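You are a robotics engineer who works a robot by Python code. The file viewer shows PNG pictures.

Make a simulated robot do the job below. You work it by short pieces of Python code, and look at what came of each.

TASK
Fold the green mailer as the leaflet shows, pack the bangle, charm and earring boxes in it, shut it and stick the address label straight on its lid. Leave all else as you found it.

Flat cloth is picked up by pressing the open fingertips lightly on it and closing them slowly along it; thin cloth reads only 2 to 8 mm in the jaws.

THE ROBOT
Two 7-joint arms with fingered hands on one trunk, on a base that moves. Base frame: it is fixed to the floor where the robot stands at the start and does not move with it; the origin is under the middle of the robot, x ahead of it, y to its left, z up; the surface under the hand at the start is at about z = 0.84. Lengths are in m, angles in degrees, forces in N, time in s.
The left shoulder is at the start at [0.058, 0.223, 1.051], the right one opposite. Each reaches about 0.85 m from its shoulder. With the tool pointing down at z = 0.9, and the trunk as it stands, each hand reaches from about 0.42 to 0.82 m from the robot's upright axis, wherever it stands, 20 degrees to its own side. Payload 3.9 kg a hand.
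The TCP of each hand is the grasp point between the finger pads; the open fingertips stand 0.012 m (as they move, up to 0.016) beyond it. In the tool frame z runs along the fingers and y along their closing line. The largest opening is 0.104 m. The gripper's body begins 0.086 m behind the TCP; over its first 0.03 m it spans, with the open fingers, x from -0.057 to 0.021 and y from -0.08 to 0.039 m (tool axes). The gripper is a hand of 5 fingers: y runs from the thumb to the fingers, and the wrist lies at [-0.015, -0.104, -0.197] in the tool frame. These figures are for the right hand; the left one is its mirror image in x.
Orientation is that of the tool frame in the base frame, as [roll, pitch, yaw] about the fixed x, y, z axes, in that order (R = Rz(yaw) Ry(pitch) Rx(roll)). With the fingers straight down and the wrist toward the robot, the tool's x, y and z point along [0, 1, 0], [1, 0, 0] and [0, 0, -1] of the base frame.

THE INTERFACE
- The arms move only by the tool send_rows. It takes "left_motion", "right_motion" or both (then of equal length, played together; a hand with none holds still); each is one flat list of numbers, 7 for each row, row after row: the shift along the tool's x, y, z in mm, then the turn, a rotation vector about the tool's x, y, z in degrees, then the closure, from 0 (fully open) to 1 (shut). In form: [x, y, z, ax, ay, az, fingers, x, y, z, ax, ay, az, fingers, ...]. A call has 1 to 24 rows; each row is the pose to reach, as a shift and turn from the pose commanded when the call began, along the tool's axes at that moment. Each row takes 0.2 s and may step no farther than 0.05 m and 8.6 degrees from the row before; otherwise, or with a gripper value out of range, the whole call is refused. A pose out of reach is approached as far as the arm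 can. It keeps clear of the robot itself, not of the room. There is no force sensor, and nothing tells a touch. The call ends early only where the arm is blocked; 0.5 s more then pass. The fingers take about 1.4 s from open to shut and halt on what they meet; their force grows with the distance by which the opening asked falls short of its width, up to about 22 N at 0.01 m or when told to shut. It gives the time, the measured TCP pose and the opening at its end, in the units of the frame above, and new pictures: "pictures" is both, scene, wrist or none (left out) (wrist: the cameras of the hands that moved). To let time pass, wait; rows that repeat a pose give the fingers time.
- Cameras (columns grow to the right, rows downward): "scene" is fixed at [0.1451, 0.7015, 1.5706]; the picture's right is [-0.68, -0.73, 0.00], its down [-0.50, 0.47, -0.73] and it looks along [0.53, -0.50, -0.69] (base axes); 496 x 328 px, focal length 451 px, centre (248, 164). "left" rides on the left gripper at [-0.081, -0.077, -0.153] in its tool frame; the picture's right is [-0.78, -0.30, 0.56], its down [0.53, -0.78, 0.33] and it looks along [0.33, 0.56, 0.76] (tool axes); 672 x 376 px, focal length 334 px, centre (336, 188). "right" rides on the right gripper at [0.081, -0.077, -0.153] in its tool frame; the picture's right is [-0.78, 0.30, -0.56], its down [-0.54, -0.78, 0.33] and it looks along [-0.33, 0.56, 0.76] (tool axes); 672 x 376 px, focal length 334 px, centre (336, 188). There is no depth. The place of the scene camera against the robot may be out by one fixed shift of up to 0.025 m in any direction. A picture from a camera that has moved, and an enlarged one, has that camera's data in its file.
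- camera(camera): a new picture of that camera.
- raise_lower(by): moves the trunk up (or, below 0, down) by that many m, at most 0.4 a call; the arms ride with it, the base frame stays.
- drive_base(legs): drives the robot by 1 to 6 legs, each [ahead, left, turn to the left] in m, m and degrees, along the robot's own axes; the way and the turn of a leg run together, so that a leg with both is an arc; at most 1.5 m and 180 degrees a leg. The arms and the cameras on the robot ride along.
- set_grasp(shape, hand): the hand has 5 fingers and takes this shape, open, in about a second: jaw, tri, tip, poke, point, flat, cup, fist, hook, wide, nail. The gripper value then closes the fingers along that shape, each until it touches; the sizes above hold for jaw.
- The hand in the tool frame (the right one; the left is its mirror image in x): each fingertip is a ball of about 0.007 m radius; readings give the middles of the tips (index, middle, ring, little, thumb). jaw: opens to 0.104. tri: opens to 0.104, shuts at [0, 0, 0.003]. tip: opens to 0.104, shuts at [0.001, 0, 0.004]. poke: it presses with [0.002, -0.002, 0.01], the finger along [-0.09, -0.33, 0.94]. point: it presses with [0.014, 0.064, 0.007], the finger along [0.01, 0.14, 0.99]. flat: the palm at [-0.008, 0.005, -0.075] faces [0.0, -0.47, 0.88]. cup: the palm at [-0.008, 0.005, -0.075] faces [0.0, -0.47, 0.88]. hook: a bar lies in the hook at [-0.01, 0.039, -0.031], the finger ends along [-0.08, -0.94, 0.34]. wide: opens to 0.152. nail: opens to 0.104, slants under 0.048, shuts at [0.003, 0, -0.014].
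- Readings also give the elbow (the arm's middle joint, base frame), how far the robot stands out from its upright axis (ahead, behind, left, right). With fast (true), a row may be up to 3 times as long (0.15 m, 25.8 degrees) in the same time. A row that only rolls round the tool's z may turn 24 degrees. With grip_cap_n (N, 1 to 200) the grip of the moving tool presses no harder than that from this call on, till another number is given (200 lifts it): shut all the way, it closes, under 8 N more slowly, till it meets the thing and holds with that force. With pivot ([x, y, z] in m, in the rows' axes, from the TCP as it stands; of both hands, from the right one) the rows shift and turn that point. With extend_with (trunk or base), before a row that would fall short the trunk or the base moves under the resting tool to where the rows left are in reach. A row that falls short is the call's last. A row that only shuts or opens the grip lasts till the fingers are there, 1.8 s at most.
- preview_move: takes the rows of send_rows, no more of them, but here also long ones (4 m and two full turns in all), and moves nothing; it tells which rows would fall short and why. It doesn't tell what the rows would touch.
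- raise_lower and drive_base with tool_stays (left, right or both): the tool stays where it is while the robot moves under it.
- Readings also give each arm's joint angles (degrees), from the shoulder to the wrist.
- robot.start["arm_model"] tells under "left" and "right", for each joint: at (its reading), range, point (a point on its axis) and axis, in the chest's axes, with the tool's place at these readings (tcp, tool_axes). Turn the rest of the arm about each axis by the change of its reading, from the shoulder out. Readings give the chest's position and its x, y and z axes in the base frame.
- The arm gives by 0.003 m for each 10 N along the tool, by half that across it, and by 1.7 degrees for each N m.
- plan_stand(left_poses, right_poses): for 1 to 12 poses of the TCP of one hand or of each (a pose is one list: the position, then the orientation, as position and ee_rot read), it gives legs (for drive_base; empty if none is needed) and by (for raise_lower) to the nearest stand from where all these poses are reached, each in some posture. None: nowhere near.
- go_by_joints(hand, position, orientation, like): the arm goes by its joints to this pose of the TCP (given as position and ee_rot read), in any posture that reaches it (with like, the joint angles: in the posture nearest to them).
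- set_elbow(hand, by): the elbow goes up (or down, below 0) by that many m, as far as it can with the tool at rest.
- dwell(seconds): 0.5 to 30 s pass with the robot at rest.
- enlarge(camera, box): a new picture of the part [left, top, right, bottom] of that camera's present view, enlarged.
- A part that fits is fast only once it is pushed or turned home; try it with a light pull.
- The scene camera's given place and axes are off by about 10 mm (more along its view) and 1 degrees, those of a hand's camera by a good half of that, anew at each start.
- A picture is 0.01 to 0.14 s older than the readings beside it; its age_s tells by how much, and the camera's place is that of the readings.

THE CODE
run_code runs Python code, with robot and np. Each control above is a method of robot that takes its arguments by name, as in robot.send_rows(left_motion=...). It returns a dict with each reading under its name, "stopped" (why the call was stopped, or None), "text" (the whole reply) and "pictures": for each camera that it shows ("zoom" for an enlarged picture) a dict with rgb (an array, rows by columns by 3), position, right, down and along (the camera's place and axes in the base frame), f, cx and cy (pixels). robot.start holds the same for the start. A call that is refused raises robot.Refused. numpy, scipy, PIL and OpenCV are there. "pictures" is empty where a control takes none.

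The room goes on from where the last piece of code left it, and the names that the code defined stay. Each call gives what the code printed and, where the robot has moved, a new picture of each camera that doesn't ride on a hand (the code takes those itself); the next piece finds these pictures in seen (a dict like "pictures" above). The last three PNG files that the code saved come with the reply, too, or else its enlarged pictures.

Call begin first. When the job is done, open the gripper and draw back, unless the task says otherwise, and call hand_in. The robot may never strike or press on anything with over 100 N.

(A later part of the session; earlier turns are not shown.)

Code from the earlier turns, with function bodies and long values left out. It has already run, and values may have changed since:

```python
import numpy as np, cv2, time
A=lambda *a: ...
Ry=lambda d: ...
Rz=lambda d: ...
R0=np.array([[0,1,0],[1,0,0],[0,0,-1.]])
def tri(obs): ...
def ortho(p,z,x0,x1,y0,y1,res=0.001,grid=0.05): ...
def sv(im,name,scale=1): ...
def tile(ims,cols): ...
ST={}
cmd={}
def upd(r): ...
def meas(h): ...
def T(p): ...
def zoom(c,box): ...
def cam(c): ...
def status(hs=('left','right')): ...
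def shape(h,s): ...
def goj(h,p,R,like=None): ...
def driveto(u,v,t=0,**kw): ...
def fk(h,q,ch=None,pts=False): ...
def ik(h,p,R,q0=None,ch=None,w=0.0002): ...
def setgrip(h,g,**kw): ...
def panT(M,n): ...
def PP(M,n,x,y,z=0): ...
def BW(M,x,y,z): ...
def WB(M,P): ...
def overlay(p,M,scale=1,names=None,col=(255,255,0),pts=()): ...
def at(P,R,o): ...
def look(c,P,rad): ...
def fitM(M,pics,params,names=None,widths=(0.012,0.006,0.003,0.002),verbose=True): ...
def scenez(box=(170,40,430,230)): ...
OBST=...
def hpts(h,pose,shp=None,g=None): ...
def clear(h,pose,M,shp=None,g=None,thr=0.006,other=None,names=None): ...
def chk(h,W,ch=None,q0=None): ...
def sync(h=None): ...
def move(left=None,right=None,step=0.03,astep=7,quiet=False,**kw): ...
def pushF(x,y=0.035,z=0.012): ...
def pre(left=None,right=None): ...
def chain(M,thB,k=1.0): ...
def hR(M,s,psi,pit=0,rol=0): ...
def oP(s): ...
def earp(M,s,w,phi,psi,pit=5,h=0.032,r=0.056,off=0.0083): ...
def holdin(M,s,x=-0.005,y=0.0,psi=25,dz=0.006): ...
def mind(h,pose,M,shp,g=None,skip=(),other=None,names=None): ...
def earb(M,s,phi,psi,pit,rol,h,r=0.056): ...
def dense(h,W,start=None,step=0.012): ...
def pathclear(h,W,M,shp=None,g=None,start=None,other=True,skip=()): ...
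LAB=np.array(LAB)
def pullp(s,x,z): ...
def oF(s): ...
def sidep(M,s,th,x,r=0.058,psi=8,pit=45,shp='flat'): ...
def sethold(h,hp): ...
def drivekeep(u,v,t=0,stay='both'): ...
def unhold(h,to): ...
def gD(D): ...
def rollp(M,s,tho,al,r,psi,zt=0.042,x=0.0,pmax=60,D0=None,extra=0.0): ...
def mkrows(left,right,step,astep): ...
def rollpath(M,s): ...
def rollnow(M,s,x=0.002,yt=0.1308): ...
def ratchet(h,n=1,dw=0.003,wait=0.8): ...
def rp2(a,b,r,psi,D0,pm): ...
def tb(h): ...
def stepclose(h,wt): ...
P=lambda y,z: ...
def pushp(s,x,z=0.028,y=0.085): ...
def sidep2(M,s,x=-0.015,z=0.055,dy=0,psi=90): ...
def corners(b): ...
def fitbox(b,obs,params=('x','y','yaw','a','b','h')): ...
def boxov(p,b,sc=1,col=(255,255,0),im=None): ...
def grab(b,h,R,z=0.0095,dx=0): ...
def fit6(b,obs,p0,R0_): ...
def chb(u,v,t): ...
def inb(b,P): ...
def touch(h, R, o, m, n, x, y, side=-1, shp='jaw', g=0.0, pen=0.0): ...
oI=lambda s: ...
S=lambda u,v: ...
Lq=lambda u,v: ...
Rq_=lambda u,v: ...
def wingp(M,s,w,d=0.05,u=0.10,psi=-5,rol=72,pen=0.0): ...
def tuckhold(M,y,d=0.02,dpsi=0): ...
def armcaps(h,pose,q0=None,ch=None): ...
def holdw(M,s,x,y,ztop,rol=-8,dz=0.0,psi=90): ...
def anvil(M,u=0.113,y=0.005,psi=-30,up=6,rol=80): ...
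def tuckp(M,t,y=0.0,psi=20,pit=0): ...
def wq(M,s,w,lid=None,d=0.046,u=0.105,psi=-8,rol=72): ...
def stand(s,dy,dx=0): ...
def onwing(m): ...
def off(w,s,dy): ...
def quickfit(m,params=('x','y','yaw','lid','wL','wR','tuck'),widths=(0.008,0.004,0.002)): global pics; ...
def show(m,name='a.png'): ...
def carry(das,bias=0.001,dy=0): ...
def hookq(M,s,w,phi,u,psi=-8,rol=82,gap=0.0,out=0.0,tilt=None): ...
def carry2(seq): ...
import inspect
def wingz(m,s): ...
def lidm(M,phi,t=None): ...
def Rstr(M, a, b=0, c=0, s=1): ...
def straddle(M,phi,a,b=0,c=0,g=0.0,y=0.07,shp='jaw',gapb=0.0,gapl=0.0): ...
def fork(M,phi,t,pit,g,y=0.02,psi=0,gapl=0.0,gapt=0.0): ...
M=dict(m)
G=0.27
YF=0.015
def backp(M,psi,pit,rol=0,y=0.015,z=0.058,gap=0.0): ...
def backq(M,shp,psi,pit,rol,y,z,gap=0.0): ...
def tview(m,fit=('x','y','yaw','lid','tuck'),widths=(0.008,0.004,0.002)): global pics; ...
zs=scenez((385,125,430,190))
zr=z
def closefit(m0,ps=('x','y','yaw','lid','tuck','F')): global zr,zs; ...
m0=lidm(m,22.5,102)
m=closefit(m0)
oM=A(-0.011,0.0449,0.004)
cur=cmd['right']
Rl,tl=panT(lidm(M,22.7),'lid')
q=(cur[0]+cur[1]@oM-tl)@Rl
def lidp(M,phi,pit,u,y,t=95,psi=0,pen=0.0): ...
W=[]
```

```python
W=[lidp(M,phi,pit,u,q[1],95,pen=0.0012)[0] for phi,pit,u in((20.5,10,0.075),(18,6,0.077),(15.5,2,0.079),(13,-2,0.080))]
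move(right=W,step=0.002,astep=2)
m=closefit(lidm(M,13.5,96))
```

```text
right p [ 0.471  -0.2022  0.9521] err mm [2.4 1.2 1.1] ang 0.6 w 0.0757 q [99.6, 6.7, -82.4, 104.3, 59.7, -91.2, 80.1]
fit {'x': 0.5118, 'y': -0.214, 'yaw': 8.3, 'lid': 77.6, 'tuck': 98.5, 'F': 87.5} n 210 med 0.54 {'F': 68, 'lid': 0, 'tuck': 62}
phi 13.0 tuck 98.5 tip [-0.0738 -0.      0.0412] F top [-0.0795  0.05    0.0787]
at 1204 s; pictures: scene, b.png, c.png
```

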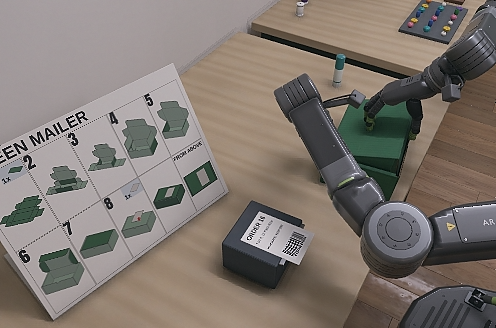

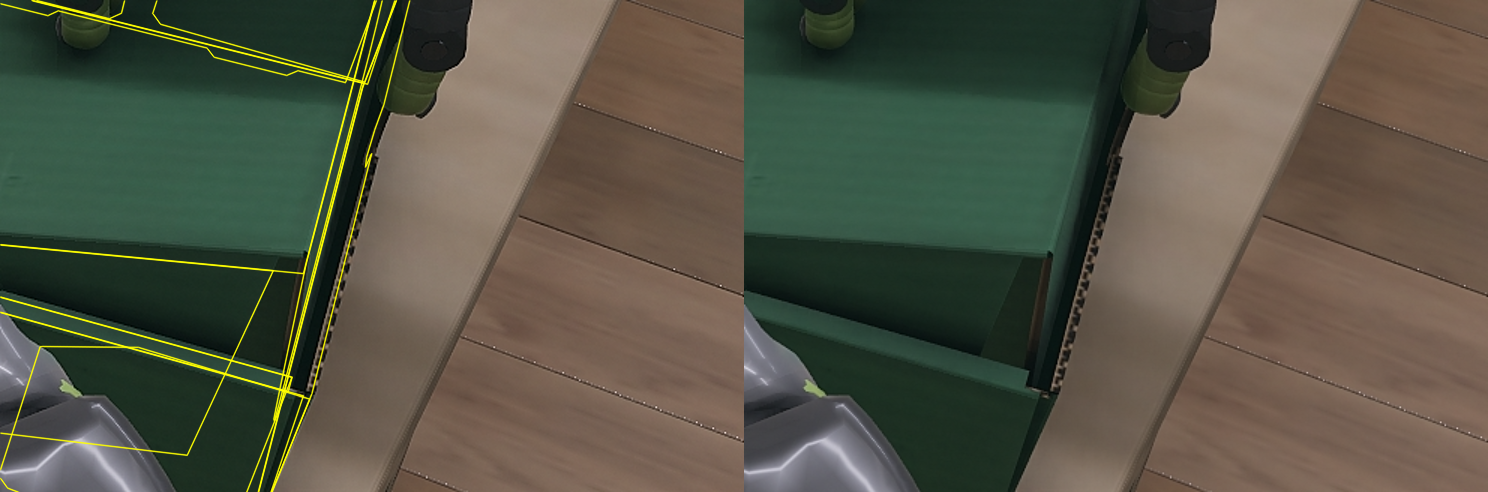

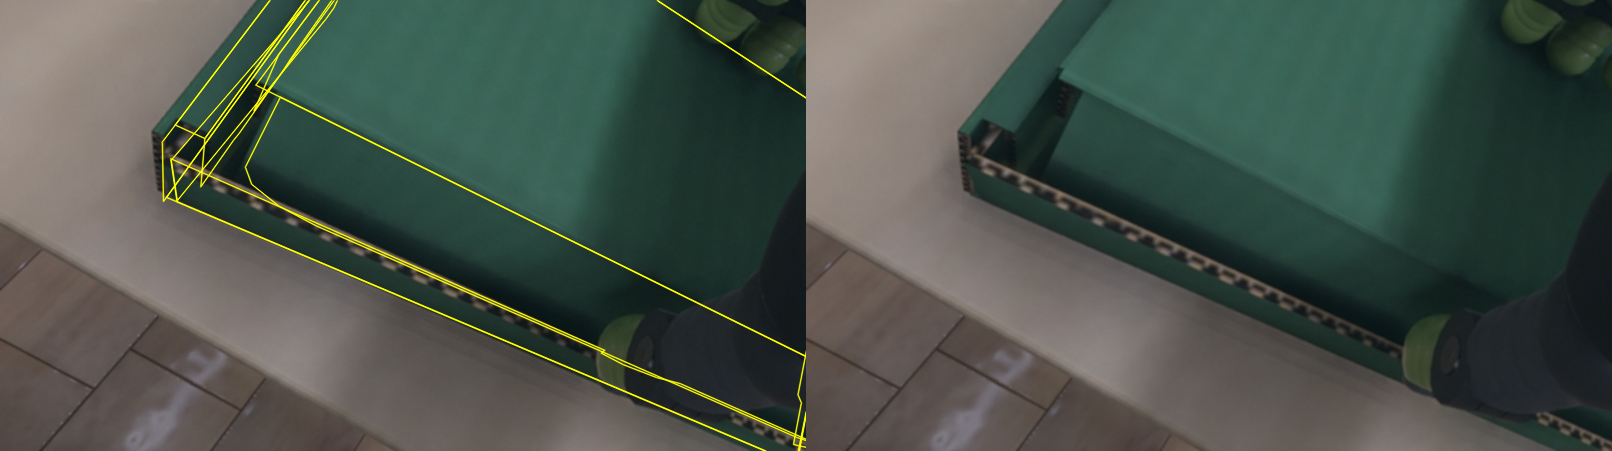

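```python
M.update(x=0.512,y=-0.2135,yaw=7.9)
W=[lidp(M,phi,pit,u,q[1],95,pen=0.0012)[0] for phi,pit,u in((10,-4,0.078),(6,-6,0.079),(2,-7,0.080))]
move(right=W,step=0.002,astep=2)
m=closefit(lidm(M,3.5,92),ps=('x','y','yaw','lid','F'))
```

```text
right p [ 0.4643 -0.2055  0.9407] err mm [ 0.9 -1.2  0.9] ang 0.4 w 0.076 q [98.3, 6.1, -82.0, 101.7, 63.5, -91.9, 77.8]
fit {'x': 0.5113, 'y': -0.2144, 'yaw': 8.2, 'lid': 84.5, 'F': 87.4} n 141 med 0.47 {'F': 62, 'lid': 0}
phi 6.0 tuck 92.0 tip [-0.0762 -0.      0.0233] F top [-0.0797  0.05    0.0787]
at 1206 s; pictures: scene, b.png, c.png
```

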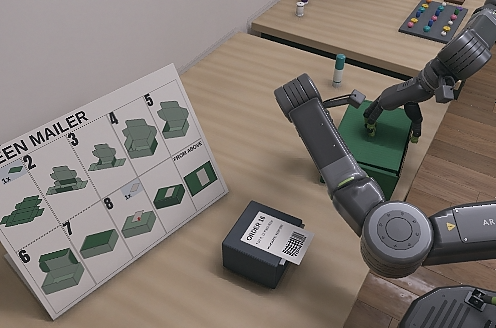

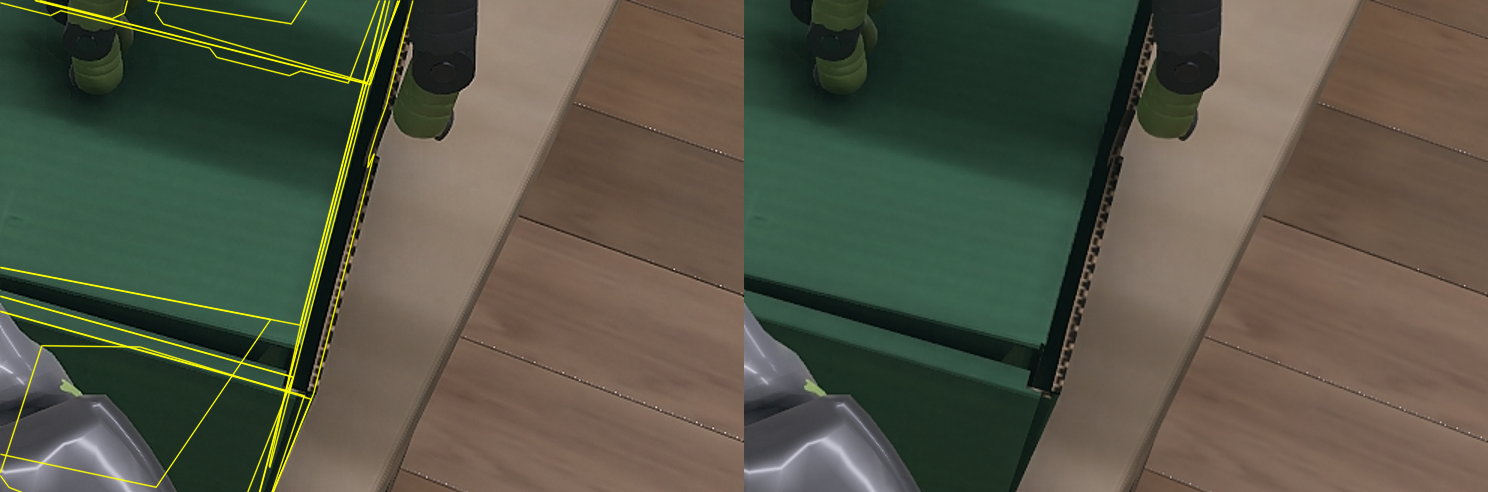

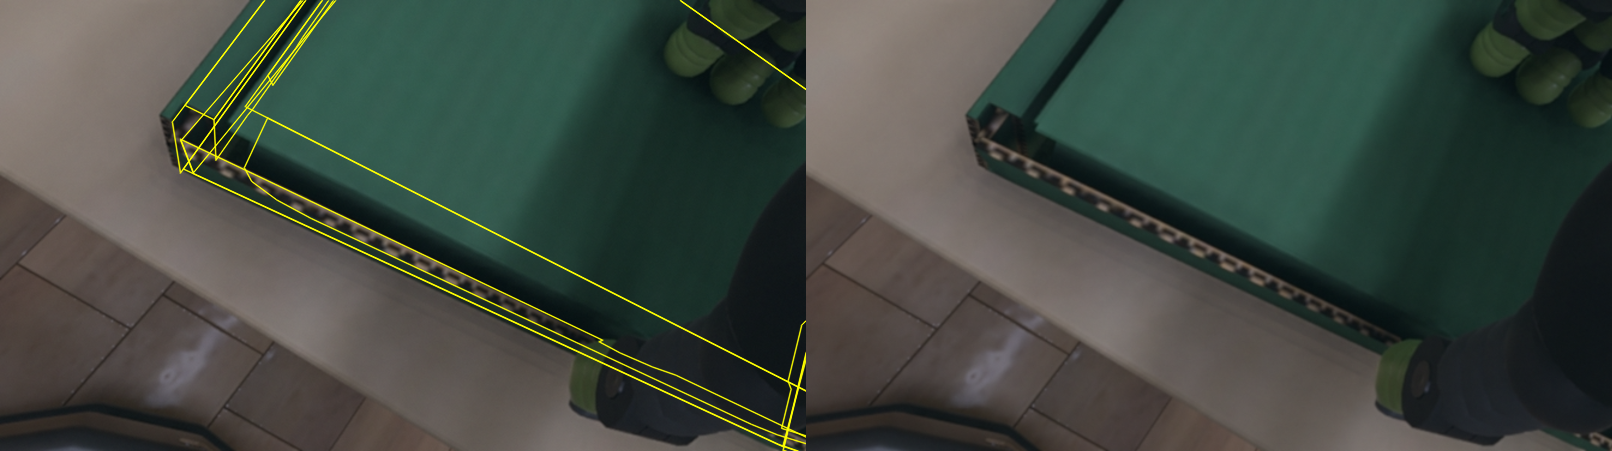

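```python
move(right=(cmd['right'][0]+A(0,0,-0.005),cmd['right'][1]),step=0.0015); print(ST['right_fingertips'])
m=closefit(lidm(M,0,91),ps=('x','y','yaw','F'))
sv(cv2.resize(cam('left')['rgb'],None,fx=1.5,fy=1.5),'a.png')
```

```text
right p [ 0.4639 -0.2033  0.9372] err mm [0.5 1.1 2.4] ang 0.6 w 0.0758 q [98.0, 6.0, -83.2, 101.5, 63.1, -90.8, 78.2]
[[0.0057, 0.0444, 0.0038], [-0.0106, 0.0442, 0.0038], [-0.0287, 0.0458, 0.0002], [-0.043, 0.0459, -0.014], [-0.0004, -0.0457, 0.0031]]
fit {'x': 0.5115, 'y': -0.2141, 'yaw': 8.0, 'F': 87.2} n 150 med 0.56 {'F': 63}
phi 0.0 tuck 91.0 tip [-0.0708  0.      0.0075] F top [-0.0799  0.05    0.0787]
at 1207 s; pictures: scene, b.png, c.png, a.png
```

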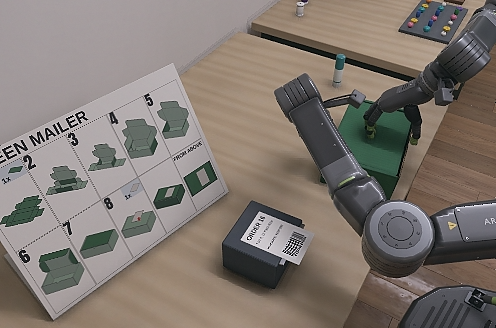

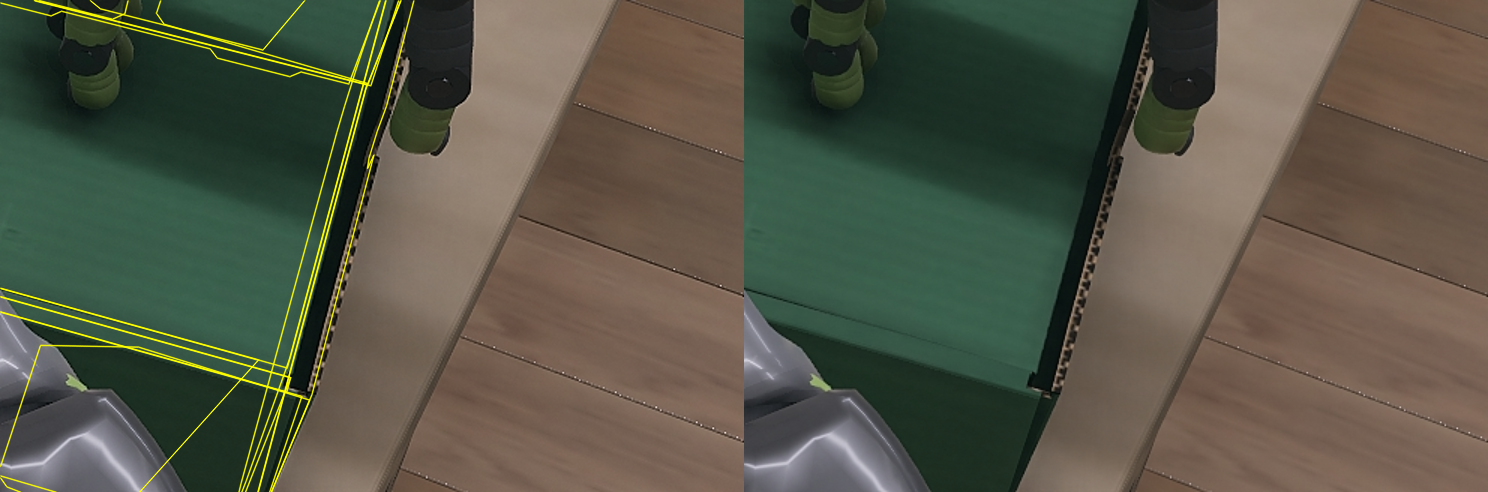

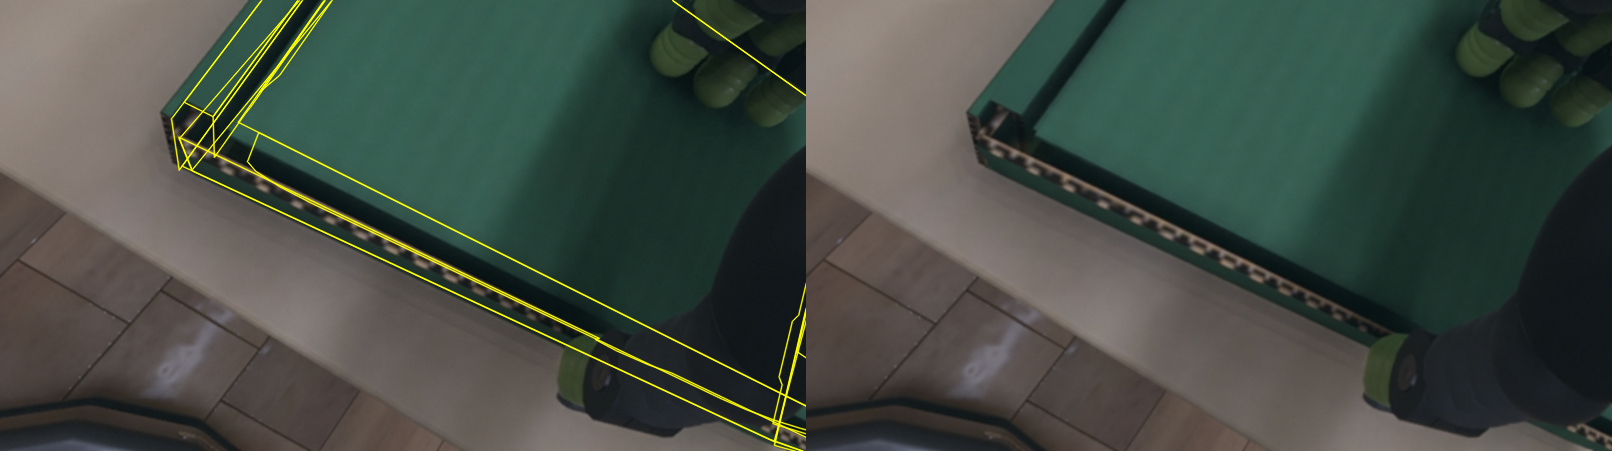

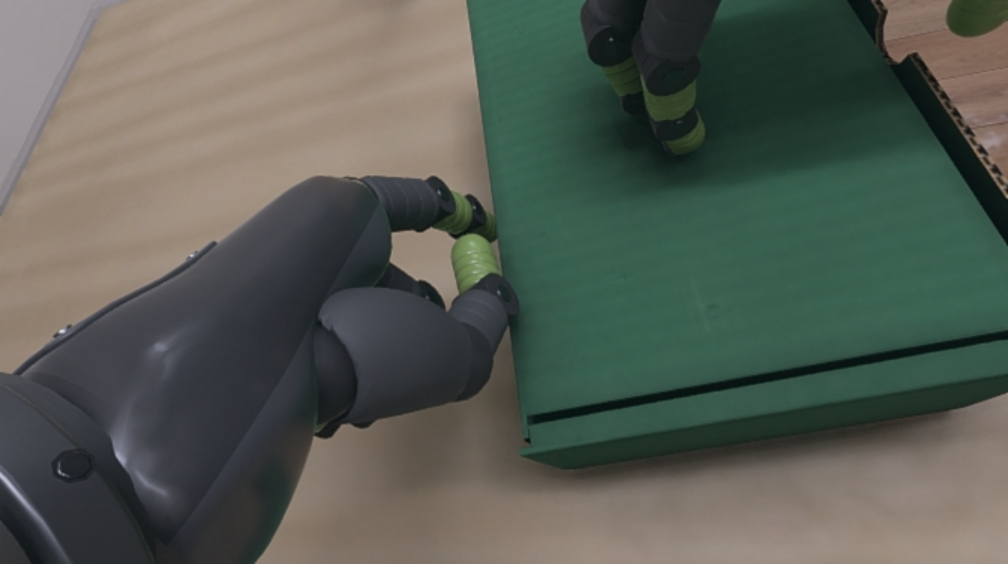

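```python
move(right=(cmd['right'][0]+A(0,0,0.012),cmd['right'][1]),step=0.002,quiet=True)
move(right=(cmd['right'][0]+A(0,0,0.03),cmd['right'][1]),step=0.01)
upd(robot.dwell(seconds=3))
m=closefit(lidm(M,0,91),ps=('x','y','yaw','F'))
sv(cv2.resize(cam('left')['rgb'],None,fx=1.5,fy=1.5),'a.png')
```

```text
right p [ 0.4625 -0.2037  0.9779] err mm [-1.   0.7  1.1] ang 0.2 w 0.0763 q [101.4, 5.5, -79.2, 100.1, 67.4, -94.0, 76.2]
fit {'x': 0.5118, 'y': -0.2143, 'yaw': 8.0, 'F': 87.0} n 189 med 0.43 {'F': 62}
phi 0.0 tuck 91.0 tip [-0.0708  0.      0.0075] F top [-0.0803  0.05    0.0787]
at 1213 s; pictures: scene, b.png, c.png, a.png
```

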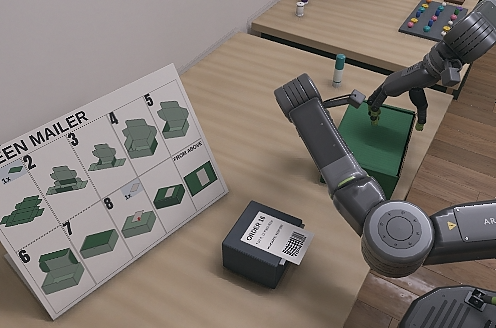

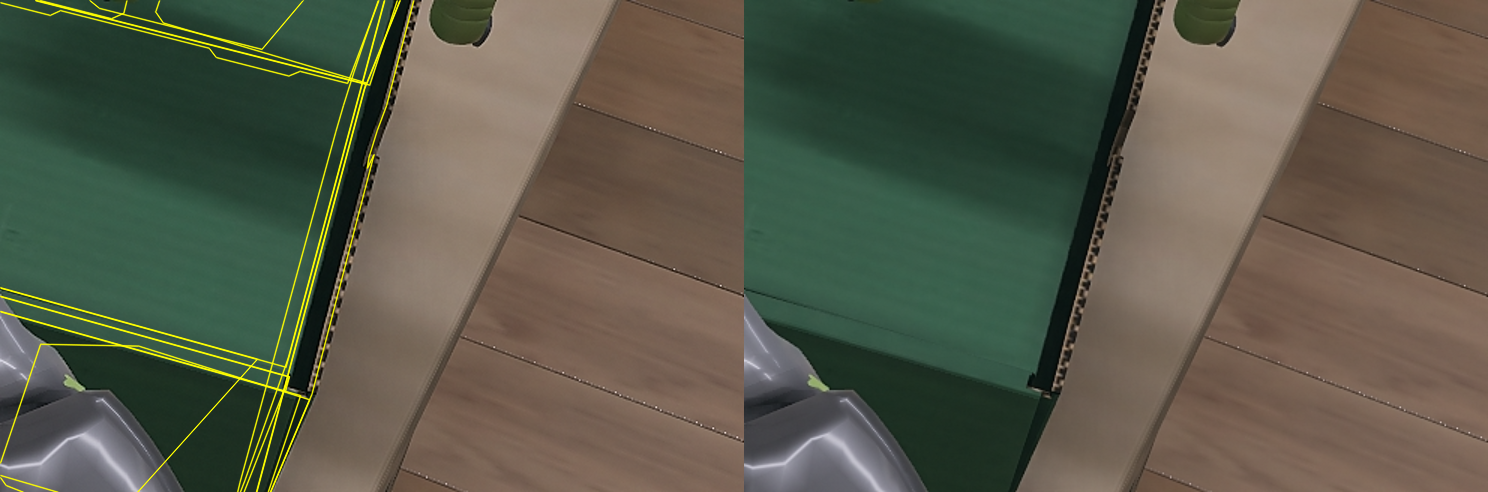

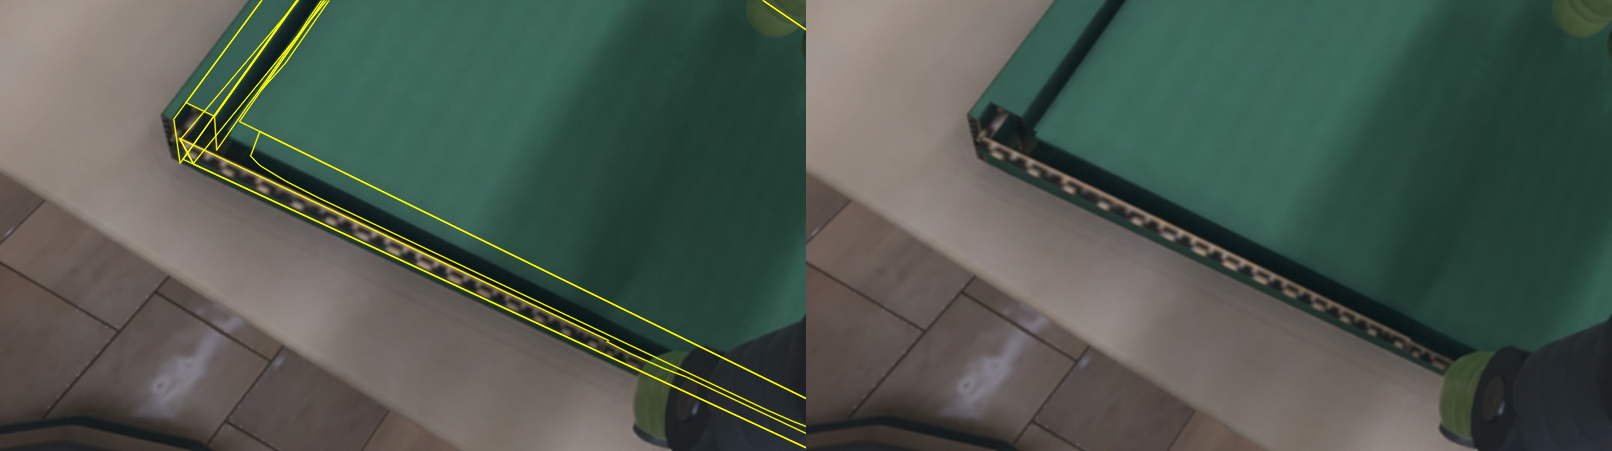

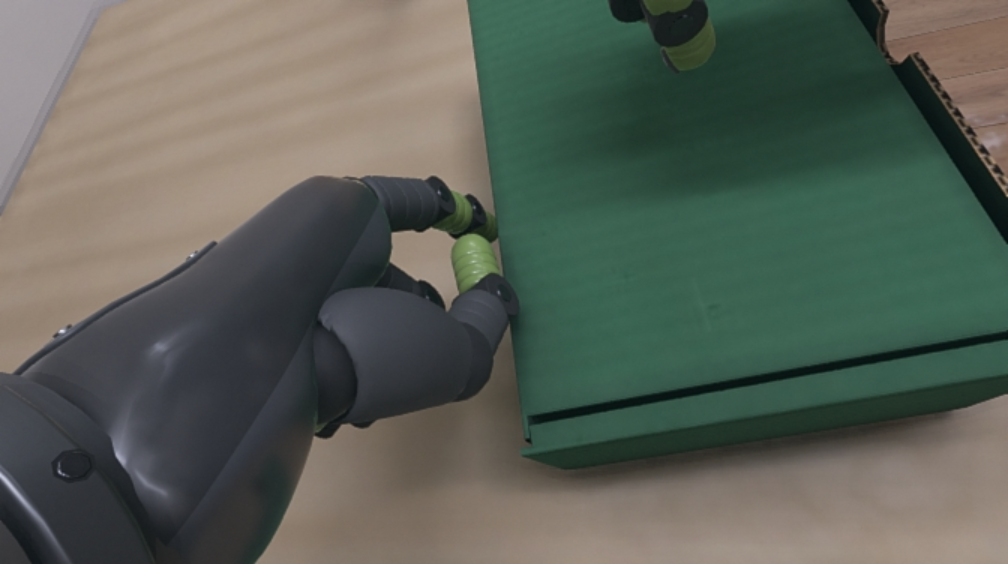

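```python
M=lidm(M,-0.3,91); M.update(x=0.5118,y=-0.2142,yaw=8.0,F=87.2,wL=89,wR=89); Rb=Rz(M['yaw'])
oT=A(-0.0005,-0.0455,0.003); R=hR(M,-1,0,25)
def thp(x,z=0.060,y=0.02): return at(BW(M,x,y,z),R,oT)
W=[thp(-0.105,0.085),thp(-0.100)]
chk('right',W+[thp(-0.082)]); pathclear('right',W,M,'jaw',G)
for x in(-0.092,-0.088,-0.084): print(x,clear('right',thp(x),M,'jaw',G,thr=0.012,other=hpts('left',cmd['left'])))
print(clear('left',meas('left')[:2],M,'point',0))
```

```text
[ 0.445 -0.203  0.949] [ 97.   7. -93. 124.  28. -99.  98.] 
   [ 0.45  -0.202  0.924] [ 95.   7. -97. 123.  24. -97.  99.] 
   [ 0.467 -0.2    0.924] [ 95.   7. -97. 119.  24. -94.  98.] 
path clearance 10.7 mm lid mid2
-0.092 {'F': 'th2:3 th1:10', 'lid': 'mid2:11 idx2:11', 'tuck': 'th2:11'}
-0.088 {'F': 'th2:-1 th1:6', 'lid': 'mid2:11 idx2:11', 'tuck': 'th2:7'}
-0.084 {'F': 'th2:-5 th1:2', 'lid': 'th2:9 th1:10 mid2:11', 'tuck': 'th2:3 th1:10'}
{'B': 'idx2:1 idx1:4 th2:5', 'lid': 'idx1:5 th2:5'}
at 1213 s; pictures: none, as the robot has not moved
```

```python
move(right=W,quiet=True); move(right=thp(-0.0825),step=0.002)
zs=scenez((385,125,430,190)); 
move(right=thp(-0.10),step=0.004,quiet=True)
move(right=[thp(-0.105,0.10),(BW(M,-0.04,0.0,0.17),hR(M,-1,0,0))])
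zs2=scenez((385,125,430,190)); zr=look('right',BW(M,-0.078,0.07,0.085),0.05)
sv(tile([cv2.resize(z['rgb'],None,fx=1.5,fy=1.5) for z in(zs,zs2)],2),'a.png'); sv(zr['rgb'],'b.png')
```

```text
right p [ 0.466  -0.1991  0.9237] err mm [-0.9  0.7  0.1] ang 0.2 w 0.0785 q [98.2, 6.9, -97.9, 120.6, 26.4, -93.1, 100.3]
right p [ 0.4725 -0.219   1.0106] err mm [ 0.3  0.7 -1.1] ang 0.5 w 0.0755 q [105.0, 8.6, -77.9, 103.8, 65.1, -93.7, 76.6]
at 1220 s; pictures: scene, a.png, b.png
```

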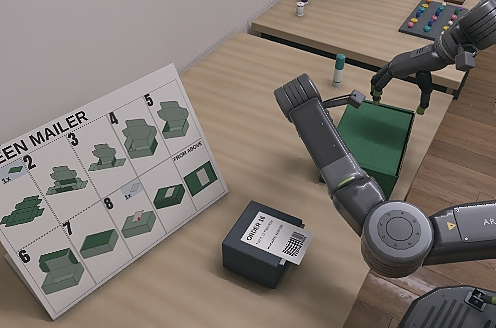

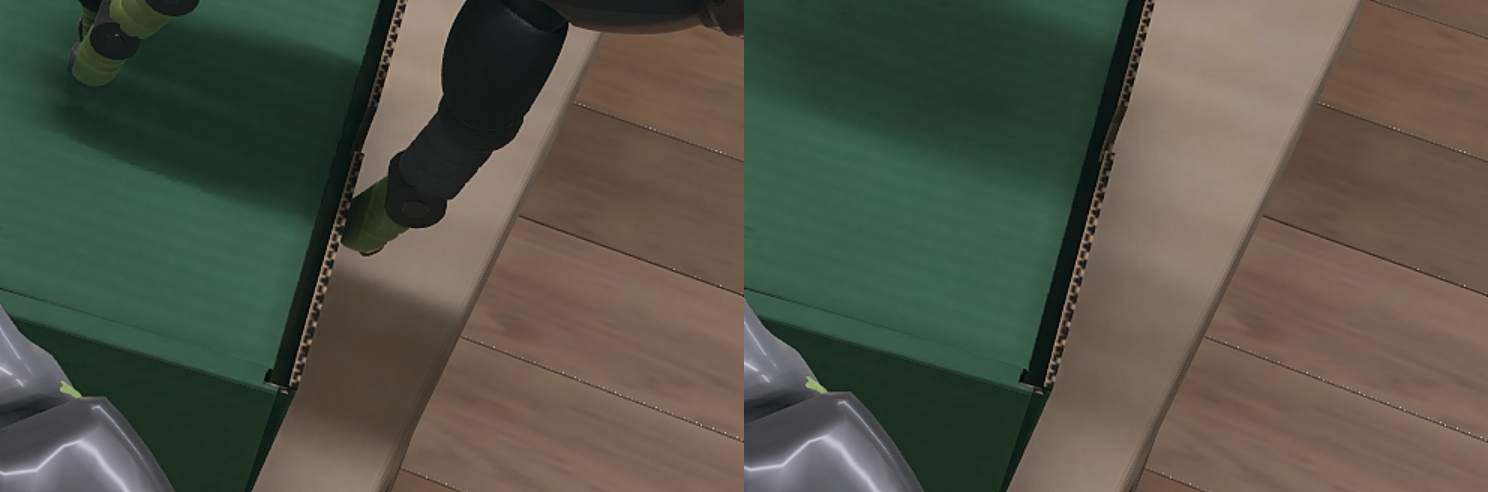

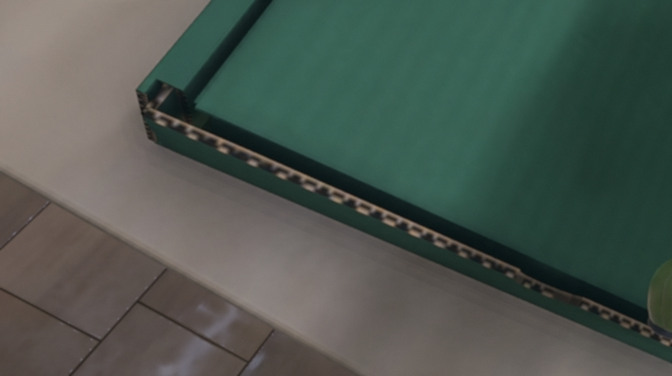

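```python
p,R=cmd['left']
move(left=[(p+Rb@A(0.012,0,0.005),R),(p+Rb@A(0.015,0.02,0.12),R)],step=0.02,quiet=True)
shape('left','jaw')
W=[(A(0.50,0.06,1.06),Rz(0)@R0)]
chk('left',W); move(left=W)
z1=scenez((95,135,235,245)); z2=scenez((215,190,325,295))
sv(tile([cv2.resize(z['rgb'],None,fx=1.8,fy=1.8,interpolation=cv2.INTER_CUBIC) for z in(z1,z2)],2),'a.png')
pl=cam('left'); sv(cv2.resize(pl['rgb'],None,fx=2,fy=2,interpolation=cv2.INTER_CUBIC),'b.png')
```

```text
[0.5  0.06 1.06] [ 93.  77. -53. 118.  78. -95.  44.] 
left p [0.4991 0.0595 1.0594] err mm [-0.9 -0.5 -0.6] ang 0.3 w 0.0976 q [95.6, 77.4, -56.2, 118.6, 78.1, -93.8, 45.0]
at 1226 s; pictures: scene, a.png, b.png
```

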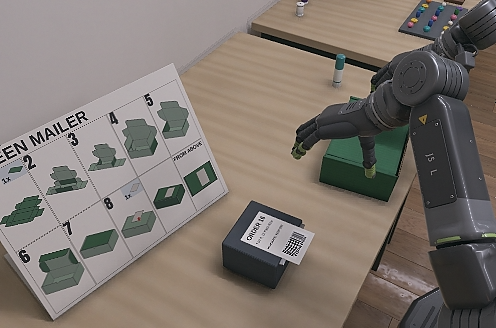

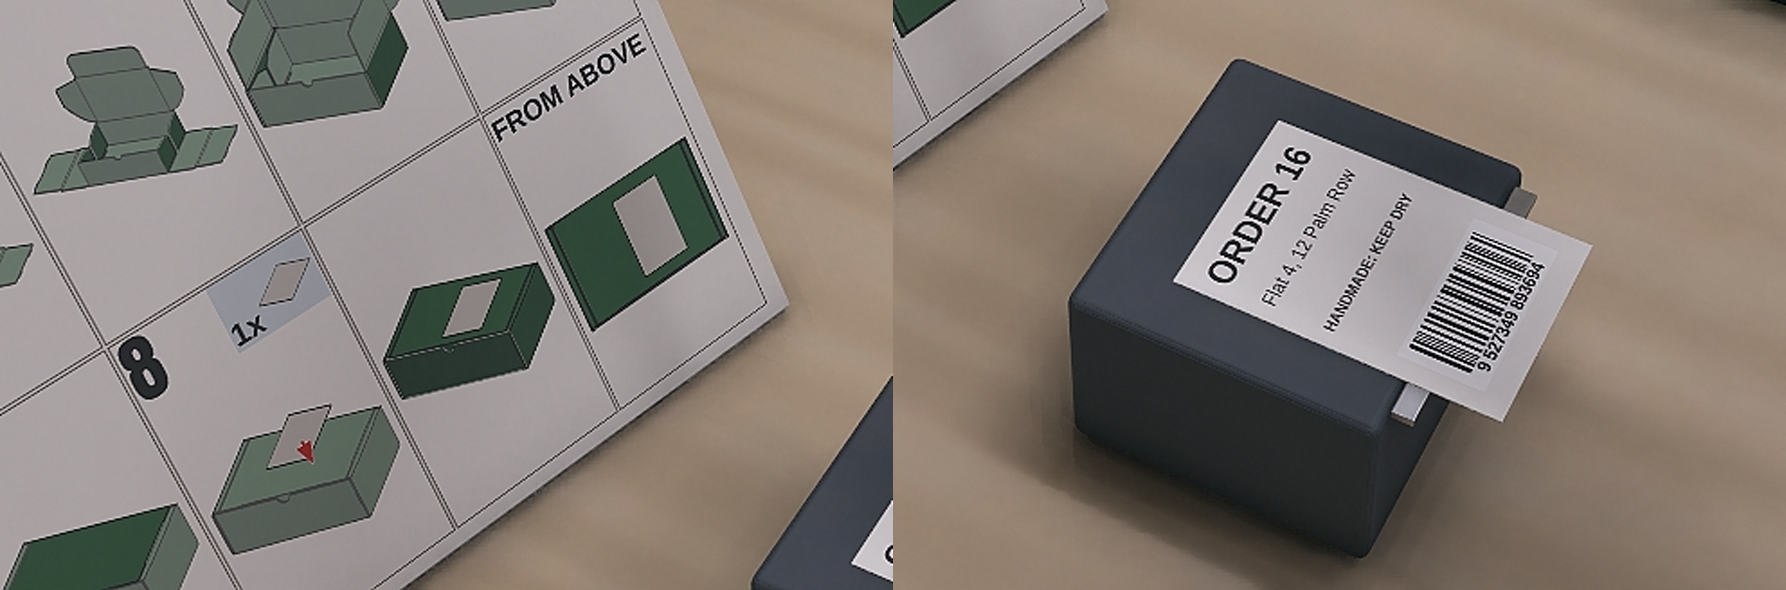

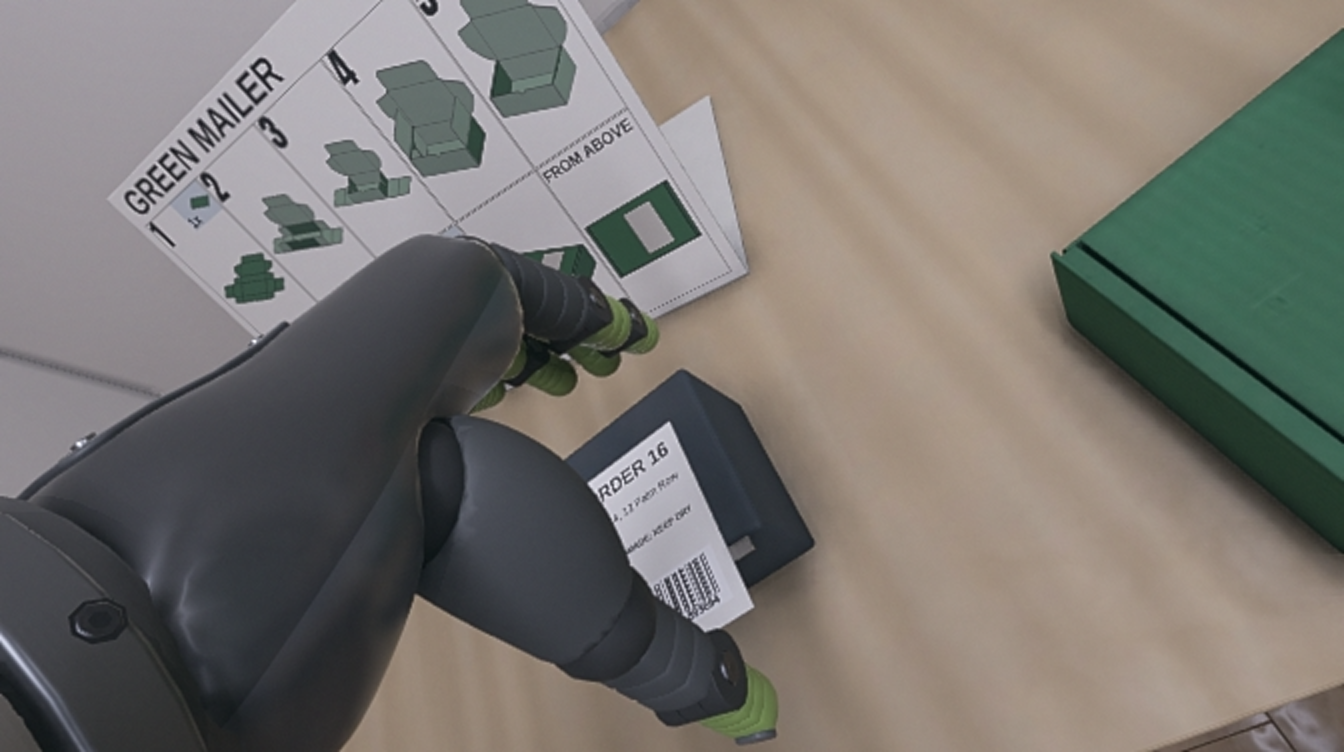

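```python
z=zoom('scene',(175,150,235,205)); print(z['rgb'].shape)
sv(cv2.resize(z['rgb'],None,fx=2.5,fy=2.5,interpolation=cv2.INTER_CUBIC),'a.png'); zA=z
z=zoom('left',(280,70,370,150)); zB=z
sv(cv2.resize(z['rgb'],None,fx=2.0,fy=2.0,interpolation=cv2.INTER_CUBIC),'b.png')
z=zoom('scene',(110,175,195,245)); zC=z
sv(cv2.resize(z['rgb'],None,fx=2.5,fy=2.5,interpolation=cv2.INTER_CUBIC),'c.png')
```

```text
(328, 496, 3)
at 1230 s; pictures: a.png, b.png, c.png
```

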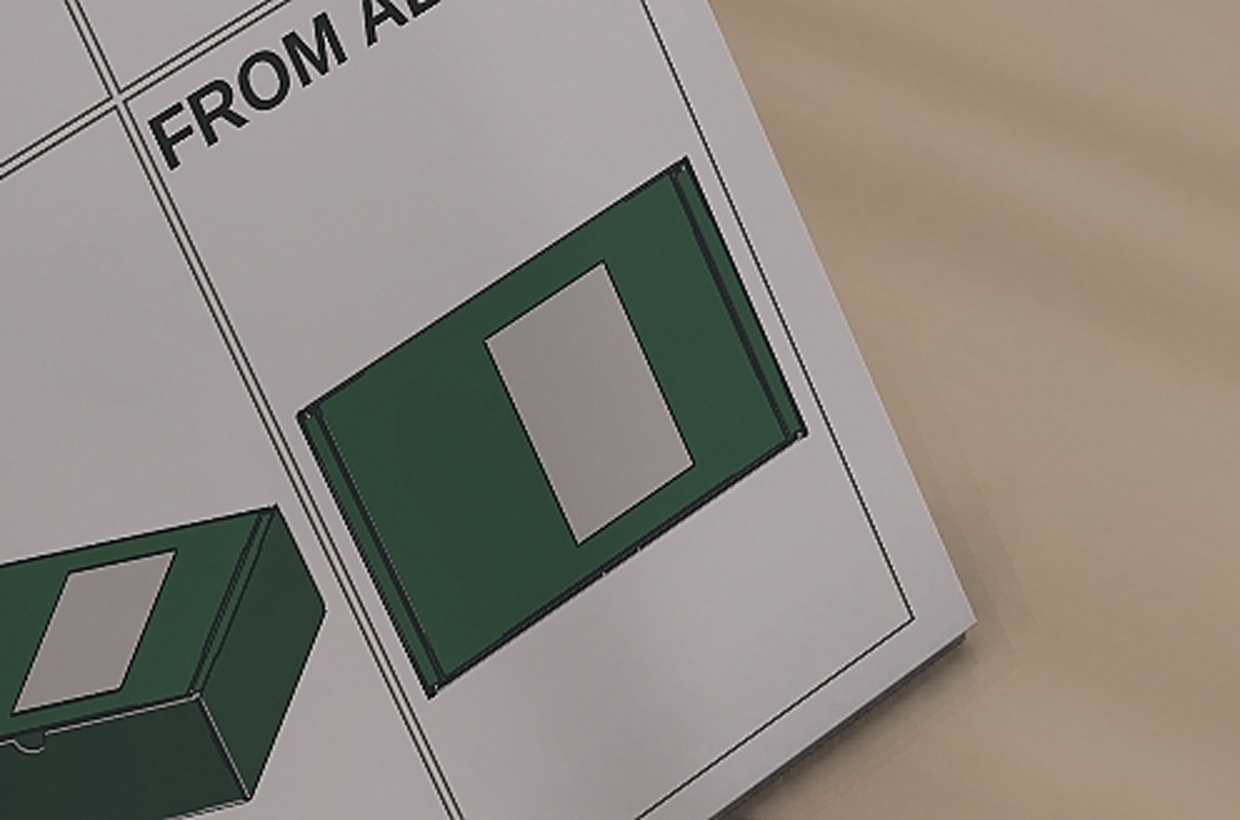

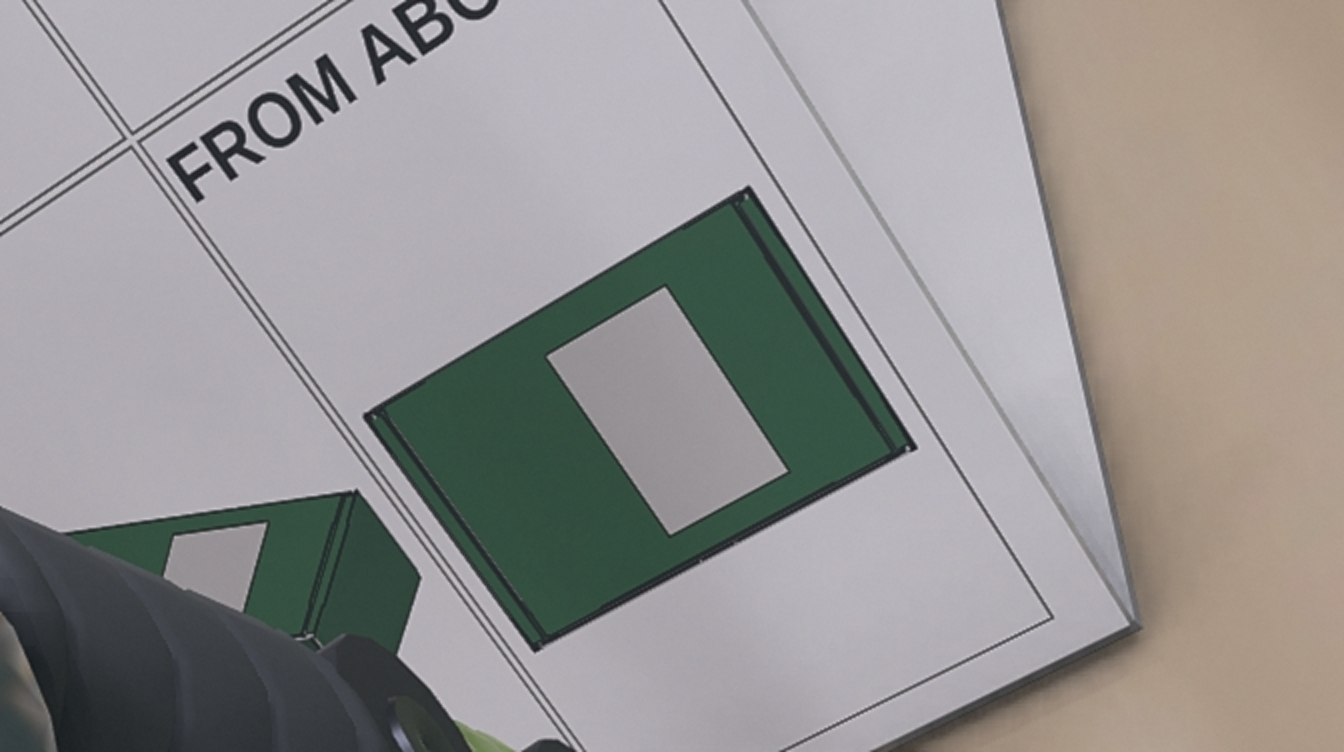

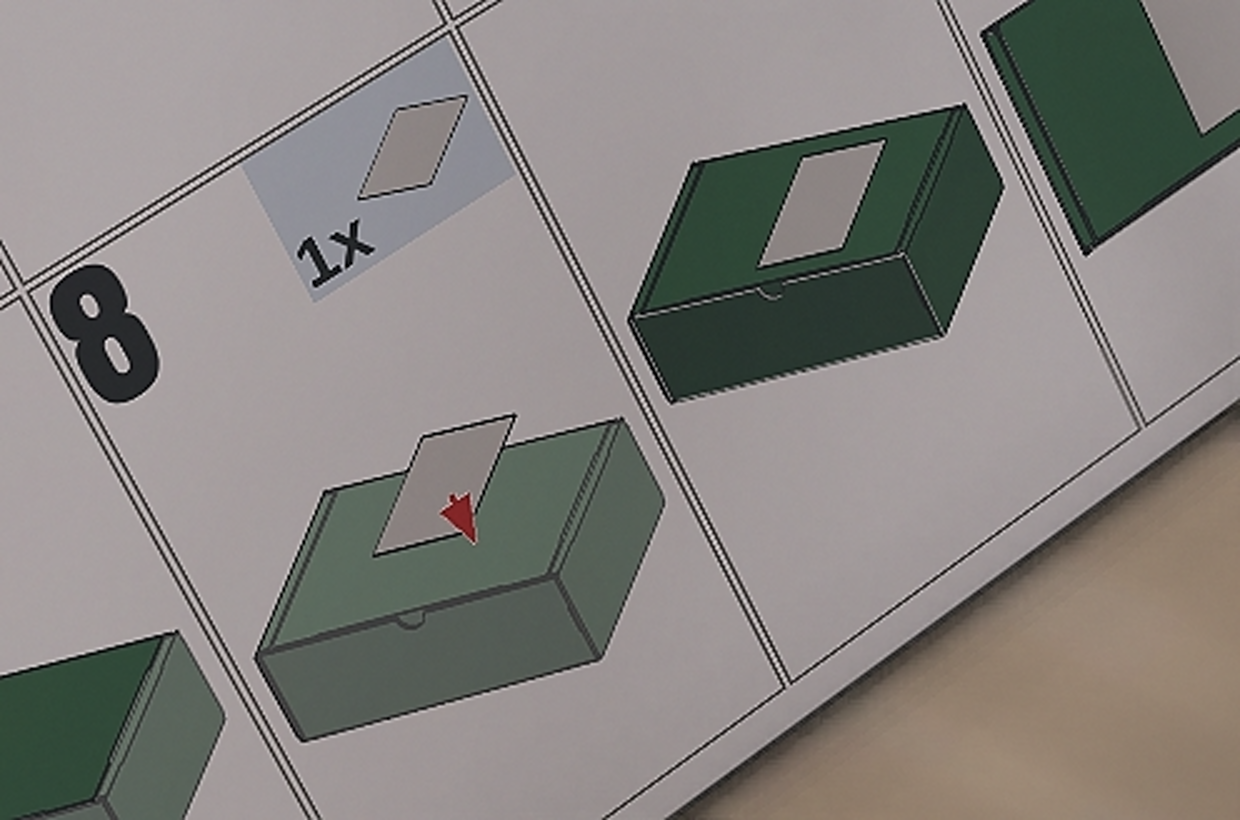

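```python
dst=np.float32([[0.0775,0.1228],[0.0775,-0.1228],[-0.0775,-0.1228],[-0.0775,0.1228]])
for box,lab in (([(297,413),(686,157),(807,434),(430,697)],[(485,342),(604,262),(694,464),(578,545)]),([(364,414),(750,186),(916,448),(536,652)],[(545,356),(666,285),(790,471),(670,537)])):
    H=cv2.getPerspectiveTransform(np.float32(box),dst); L=cv2.perspectiveTransform(np.float32([lab]),H)[0]; print(L.round(4),L.mean(0).round(4))
print(LAB)
```

```text
[[ 0.0555  0.0183]
 [ 0.0559 -0.058 ]
 [-0.0565 -0.0581]
 [-0.0568  0.0179]] [-0.0005 -0.02  ]
[[ 0.0565  0.0192]
 [ 0.0567 -0.0574]
 [-0.0567 -0.0582]
 [-0.0571  0.0188]] [-0.0002 -0.0194]
[[0.6091 0.1941 0.9191]
 [0.613  0.1189 0.9192]
 [0.5027 0.1111 0.9174]
 [0.4963 0.1863 0.9195]]
at 1230 s; pictures: none, as the robot has not moved
```

```python
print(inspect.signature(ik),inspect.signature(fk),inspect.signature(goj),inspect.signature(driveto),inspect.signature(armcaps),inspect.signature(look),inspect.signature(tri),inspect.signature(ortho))
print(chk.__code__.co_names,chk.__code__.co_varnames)
def Rflip(yaw,dip=0):
    R=np.c_[A(0,-1,0),A(0,0,-1),A(1,0,0)]
    return Rz(yaw)@Ry(dip)@R
print(OBST)
rng=np.random.default_rng(0)
lo=A(-66,-23,-147,2,-164,-115,-172); hi=A(170,147,147,144,164,115,172)
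r=ik('left',A(0.507,0.149,0.919),Rflip(4.5),np.array(ST['left_joint angles']),chb(-0.1,-0.05,0)) if False else None
```

```text
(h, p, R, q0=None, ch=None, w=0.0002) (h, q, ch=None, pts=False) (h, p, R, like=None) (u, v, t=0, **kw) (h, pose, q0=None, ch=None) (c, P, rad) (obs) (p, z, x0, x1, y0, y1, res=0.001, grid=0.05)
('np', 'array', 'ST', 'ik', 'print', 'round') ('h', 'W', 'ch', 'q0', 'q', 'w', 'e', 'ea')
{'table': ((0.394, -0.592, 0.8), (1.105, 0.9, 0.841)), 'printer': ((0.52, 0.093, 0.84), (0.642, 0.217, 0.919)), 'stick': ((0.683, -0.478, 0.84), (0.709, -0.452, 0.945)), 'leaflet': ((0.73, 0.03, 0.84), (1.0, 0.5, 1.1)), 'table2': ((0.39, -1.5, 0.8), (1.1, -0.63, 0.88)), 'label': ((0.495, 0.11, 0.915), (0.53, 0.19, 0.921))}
at 1230 s; pictures: none, as the robot has not moved
```

```python
def sols(h,p,R,ch,n=14):
    out=[]
    for i in range(n):
        q0=lo+(hi-lo)*rng.uniform(0.15,0.85,7); q0[:4]=A(80,50,-60,90)+rng.normal(0,20,4)
        q,e,ea=ik(h,p,R,q0,ch)
        if e<0.001 and ea<0.5: out.append(q)
    return out
for q in sols('left',A(0.507,0.149,0.919),Rflip(4.5),chb(-0.1,-0.10,0)): print(q.round(0))
print()
for q in sols('left',A(0.466,-0.24,0.945),Rflip(8,13),chb(-0.12,-0.36,8)): print(q.round(0))
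```

```text
[  70.   52.  -68.  116. -153.   74.   68.]
[  84.   54.  -85.  116.   30.  -70. -103.]
[  64.   51.  -61.  116. -154.   76.   64.]
[  87.   54.  -89.  116.   30.  -69. -102.]
[  73.   53.  -72.  116. -152.   73.   70.]
[ 107.   52. -114.  116.   32.  -62.  -89.]
[  90.   54.  -93.  116.   30.  -68. -100.]
[ 94.  54. -97. 116.  31. -66. -98.]

[ 113.   19. -108.  102.   61.  -72.  -88.]
[106.  20. -99. 102.  56. -78. -93.]
[ 105.   20.  -98.  102. -124.   79.   87.]
[  75.   15.  -62.  102. -148.  101.   64.]
[ 110.   20. -104.  102. -121.   75.   90.]
[  98.   21.  -89.  102. -129.   85.   83.]
[ 117.   17. -112.  102. -117.   68.   94.]
[ 105.   20.  -98.  102. -124.   78.   87.]
[103.  21. -95. 102.  55. -81. -94.]
[ 47. -18. -22. 102. 163. 107.  17.]
at 1230 s; pictures: none, as the robot has not moved
```

```python
setgrip('right',0)
move(right=(A(0.47,-0.30,1.06),Rz(0)@R0),quiet=True)
driveto(-0.12,-0.10,0); status()
goj('left',A(0.40,0.15,1.02),Rflip(4.5,10),like=[95,54,-95,120,32,-70,-100]); status()
shape('left','tri'); print(ST['left_fingertips'])
sv(cv2.resize(cam('left')['rgb'],None,fx=2,fy=2,interpolation=cv2.INTER_CUBIC),'b.png')
```

```text
left true-cmd mm [-0.4 -0.3 -0.2] deg 0.06
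right true-cmd mm [-0.6  0.7  1.3] deg 0.11
base [-0.1181 -0.098   0.2   ] None
left p [0.314  0.269  1.0599] err mm [0.4 0.3 0.2] ang 0.1 w 0.0976 q [96.0, 77.2, -56.0, 118.3, 78.4, -94.3, 44.6]
right p [ 0.3331 -0.0922  1.0596] err mm [ 0.6 -0.7 -1.3] ang 0.1 w 0.0973 q [109.6, 19.6, -73.3, 108.2, 71.7, -99.4, 76.8]
left p [0.3991 0.1494 1.0209] err mm [-0.9 -0.6  0.9] ang 0.2 w 0.0976 q [103.3, 59.2, -84.9, 128.8, 58.3, -84.3, -105.4]
left p [0.3991 0.1494 1.0209] err mm [-0.9 -0.6  0.9] ang 0.2 w 0.0976 q [103.3, 59.2, -84.9, 128.8, 58.3, -84.3, -105.4]
right p [ 0.3317 -0.0916  1.0605] err mm [-0.8 -0.1 -0.4] ang 0.1 w 0.0973 q [109.3, 19.5, -73.5, 108.3, 71.5, -99.2, 76.9]
[[-0.008, 0.0554, 0.004], [0.0098, 0.0589, 0.0051], [0.0241, -0.0071, -0.0531], [0.0366, -0.0103, -0.0568], [-0.0003, -0.059, 0.0019]]
at 1242 s; pictures: scene, b.png
```

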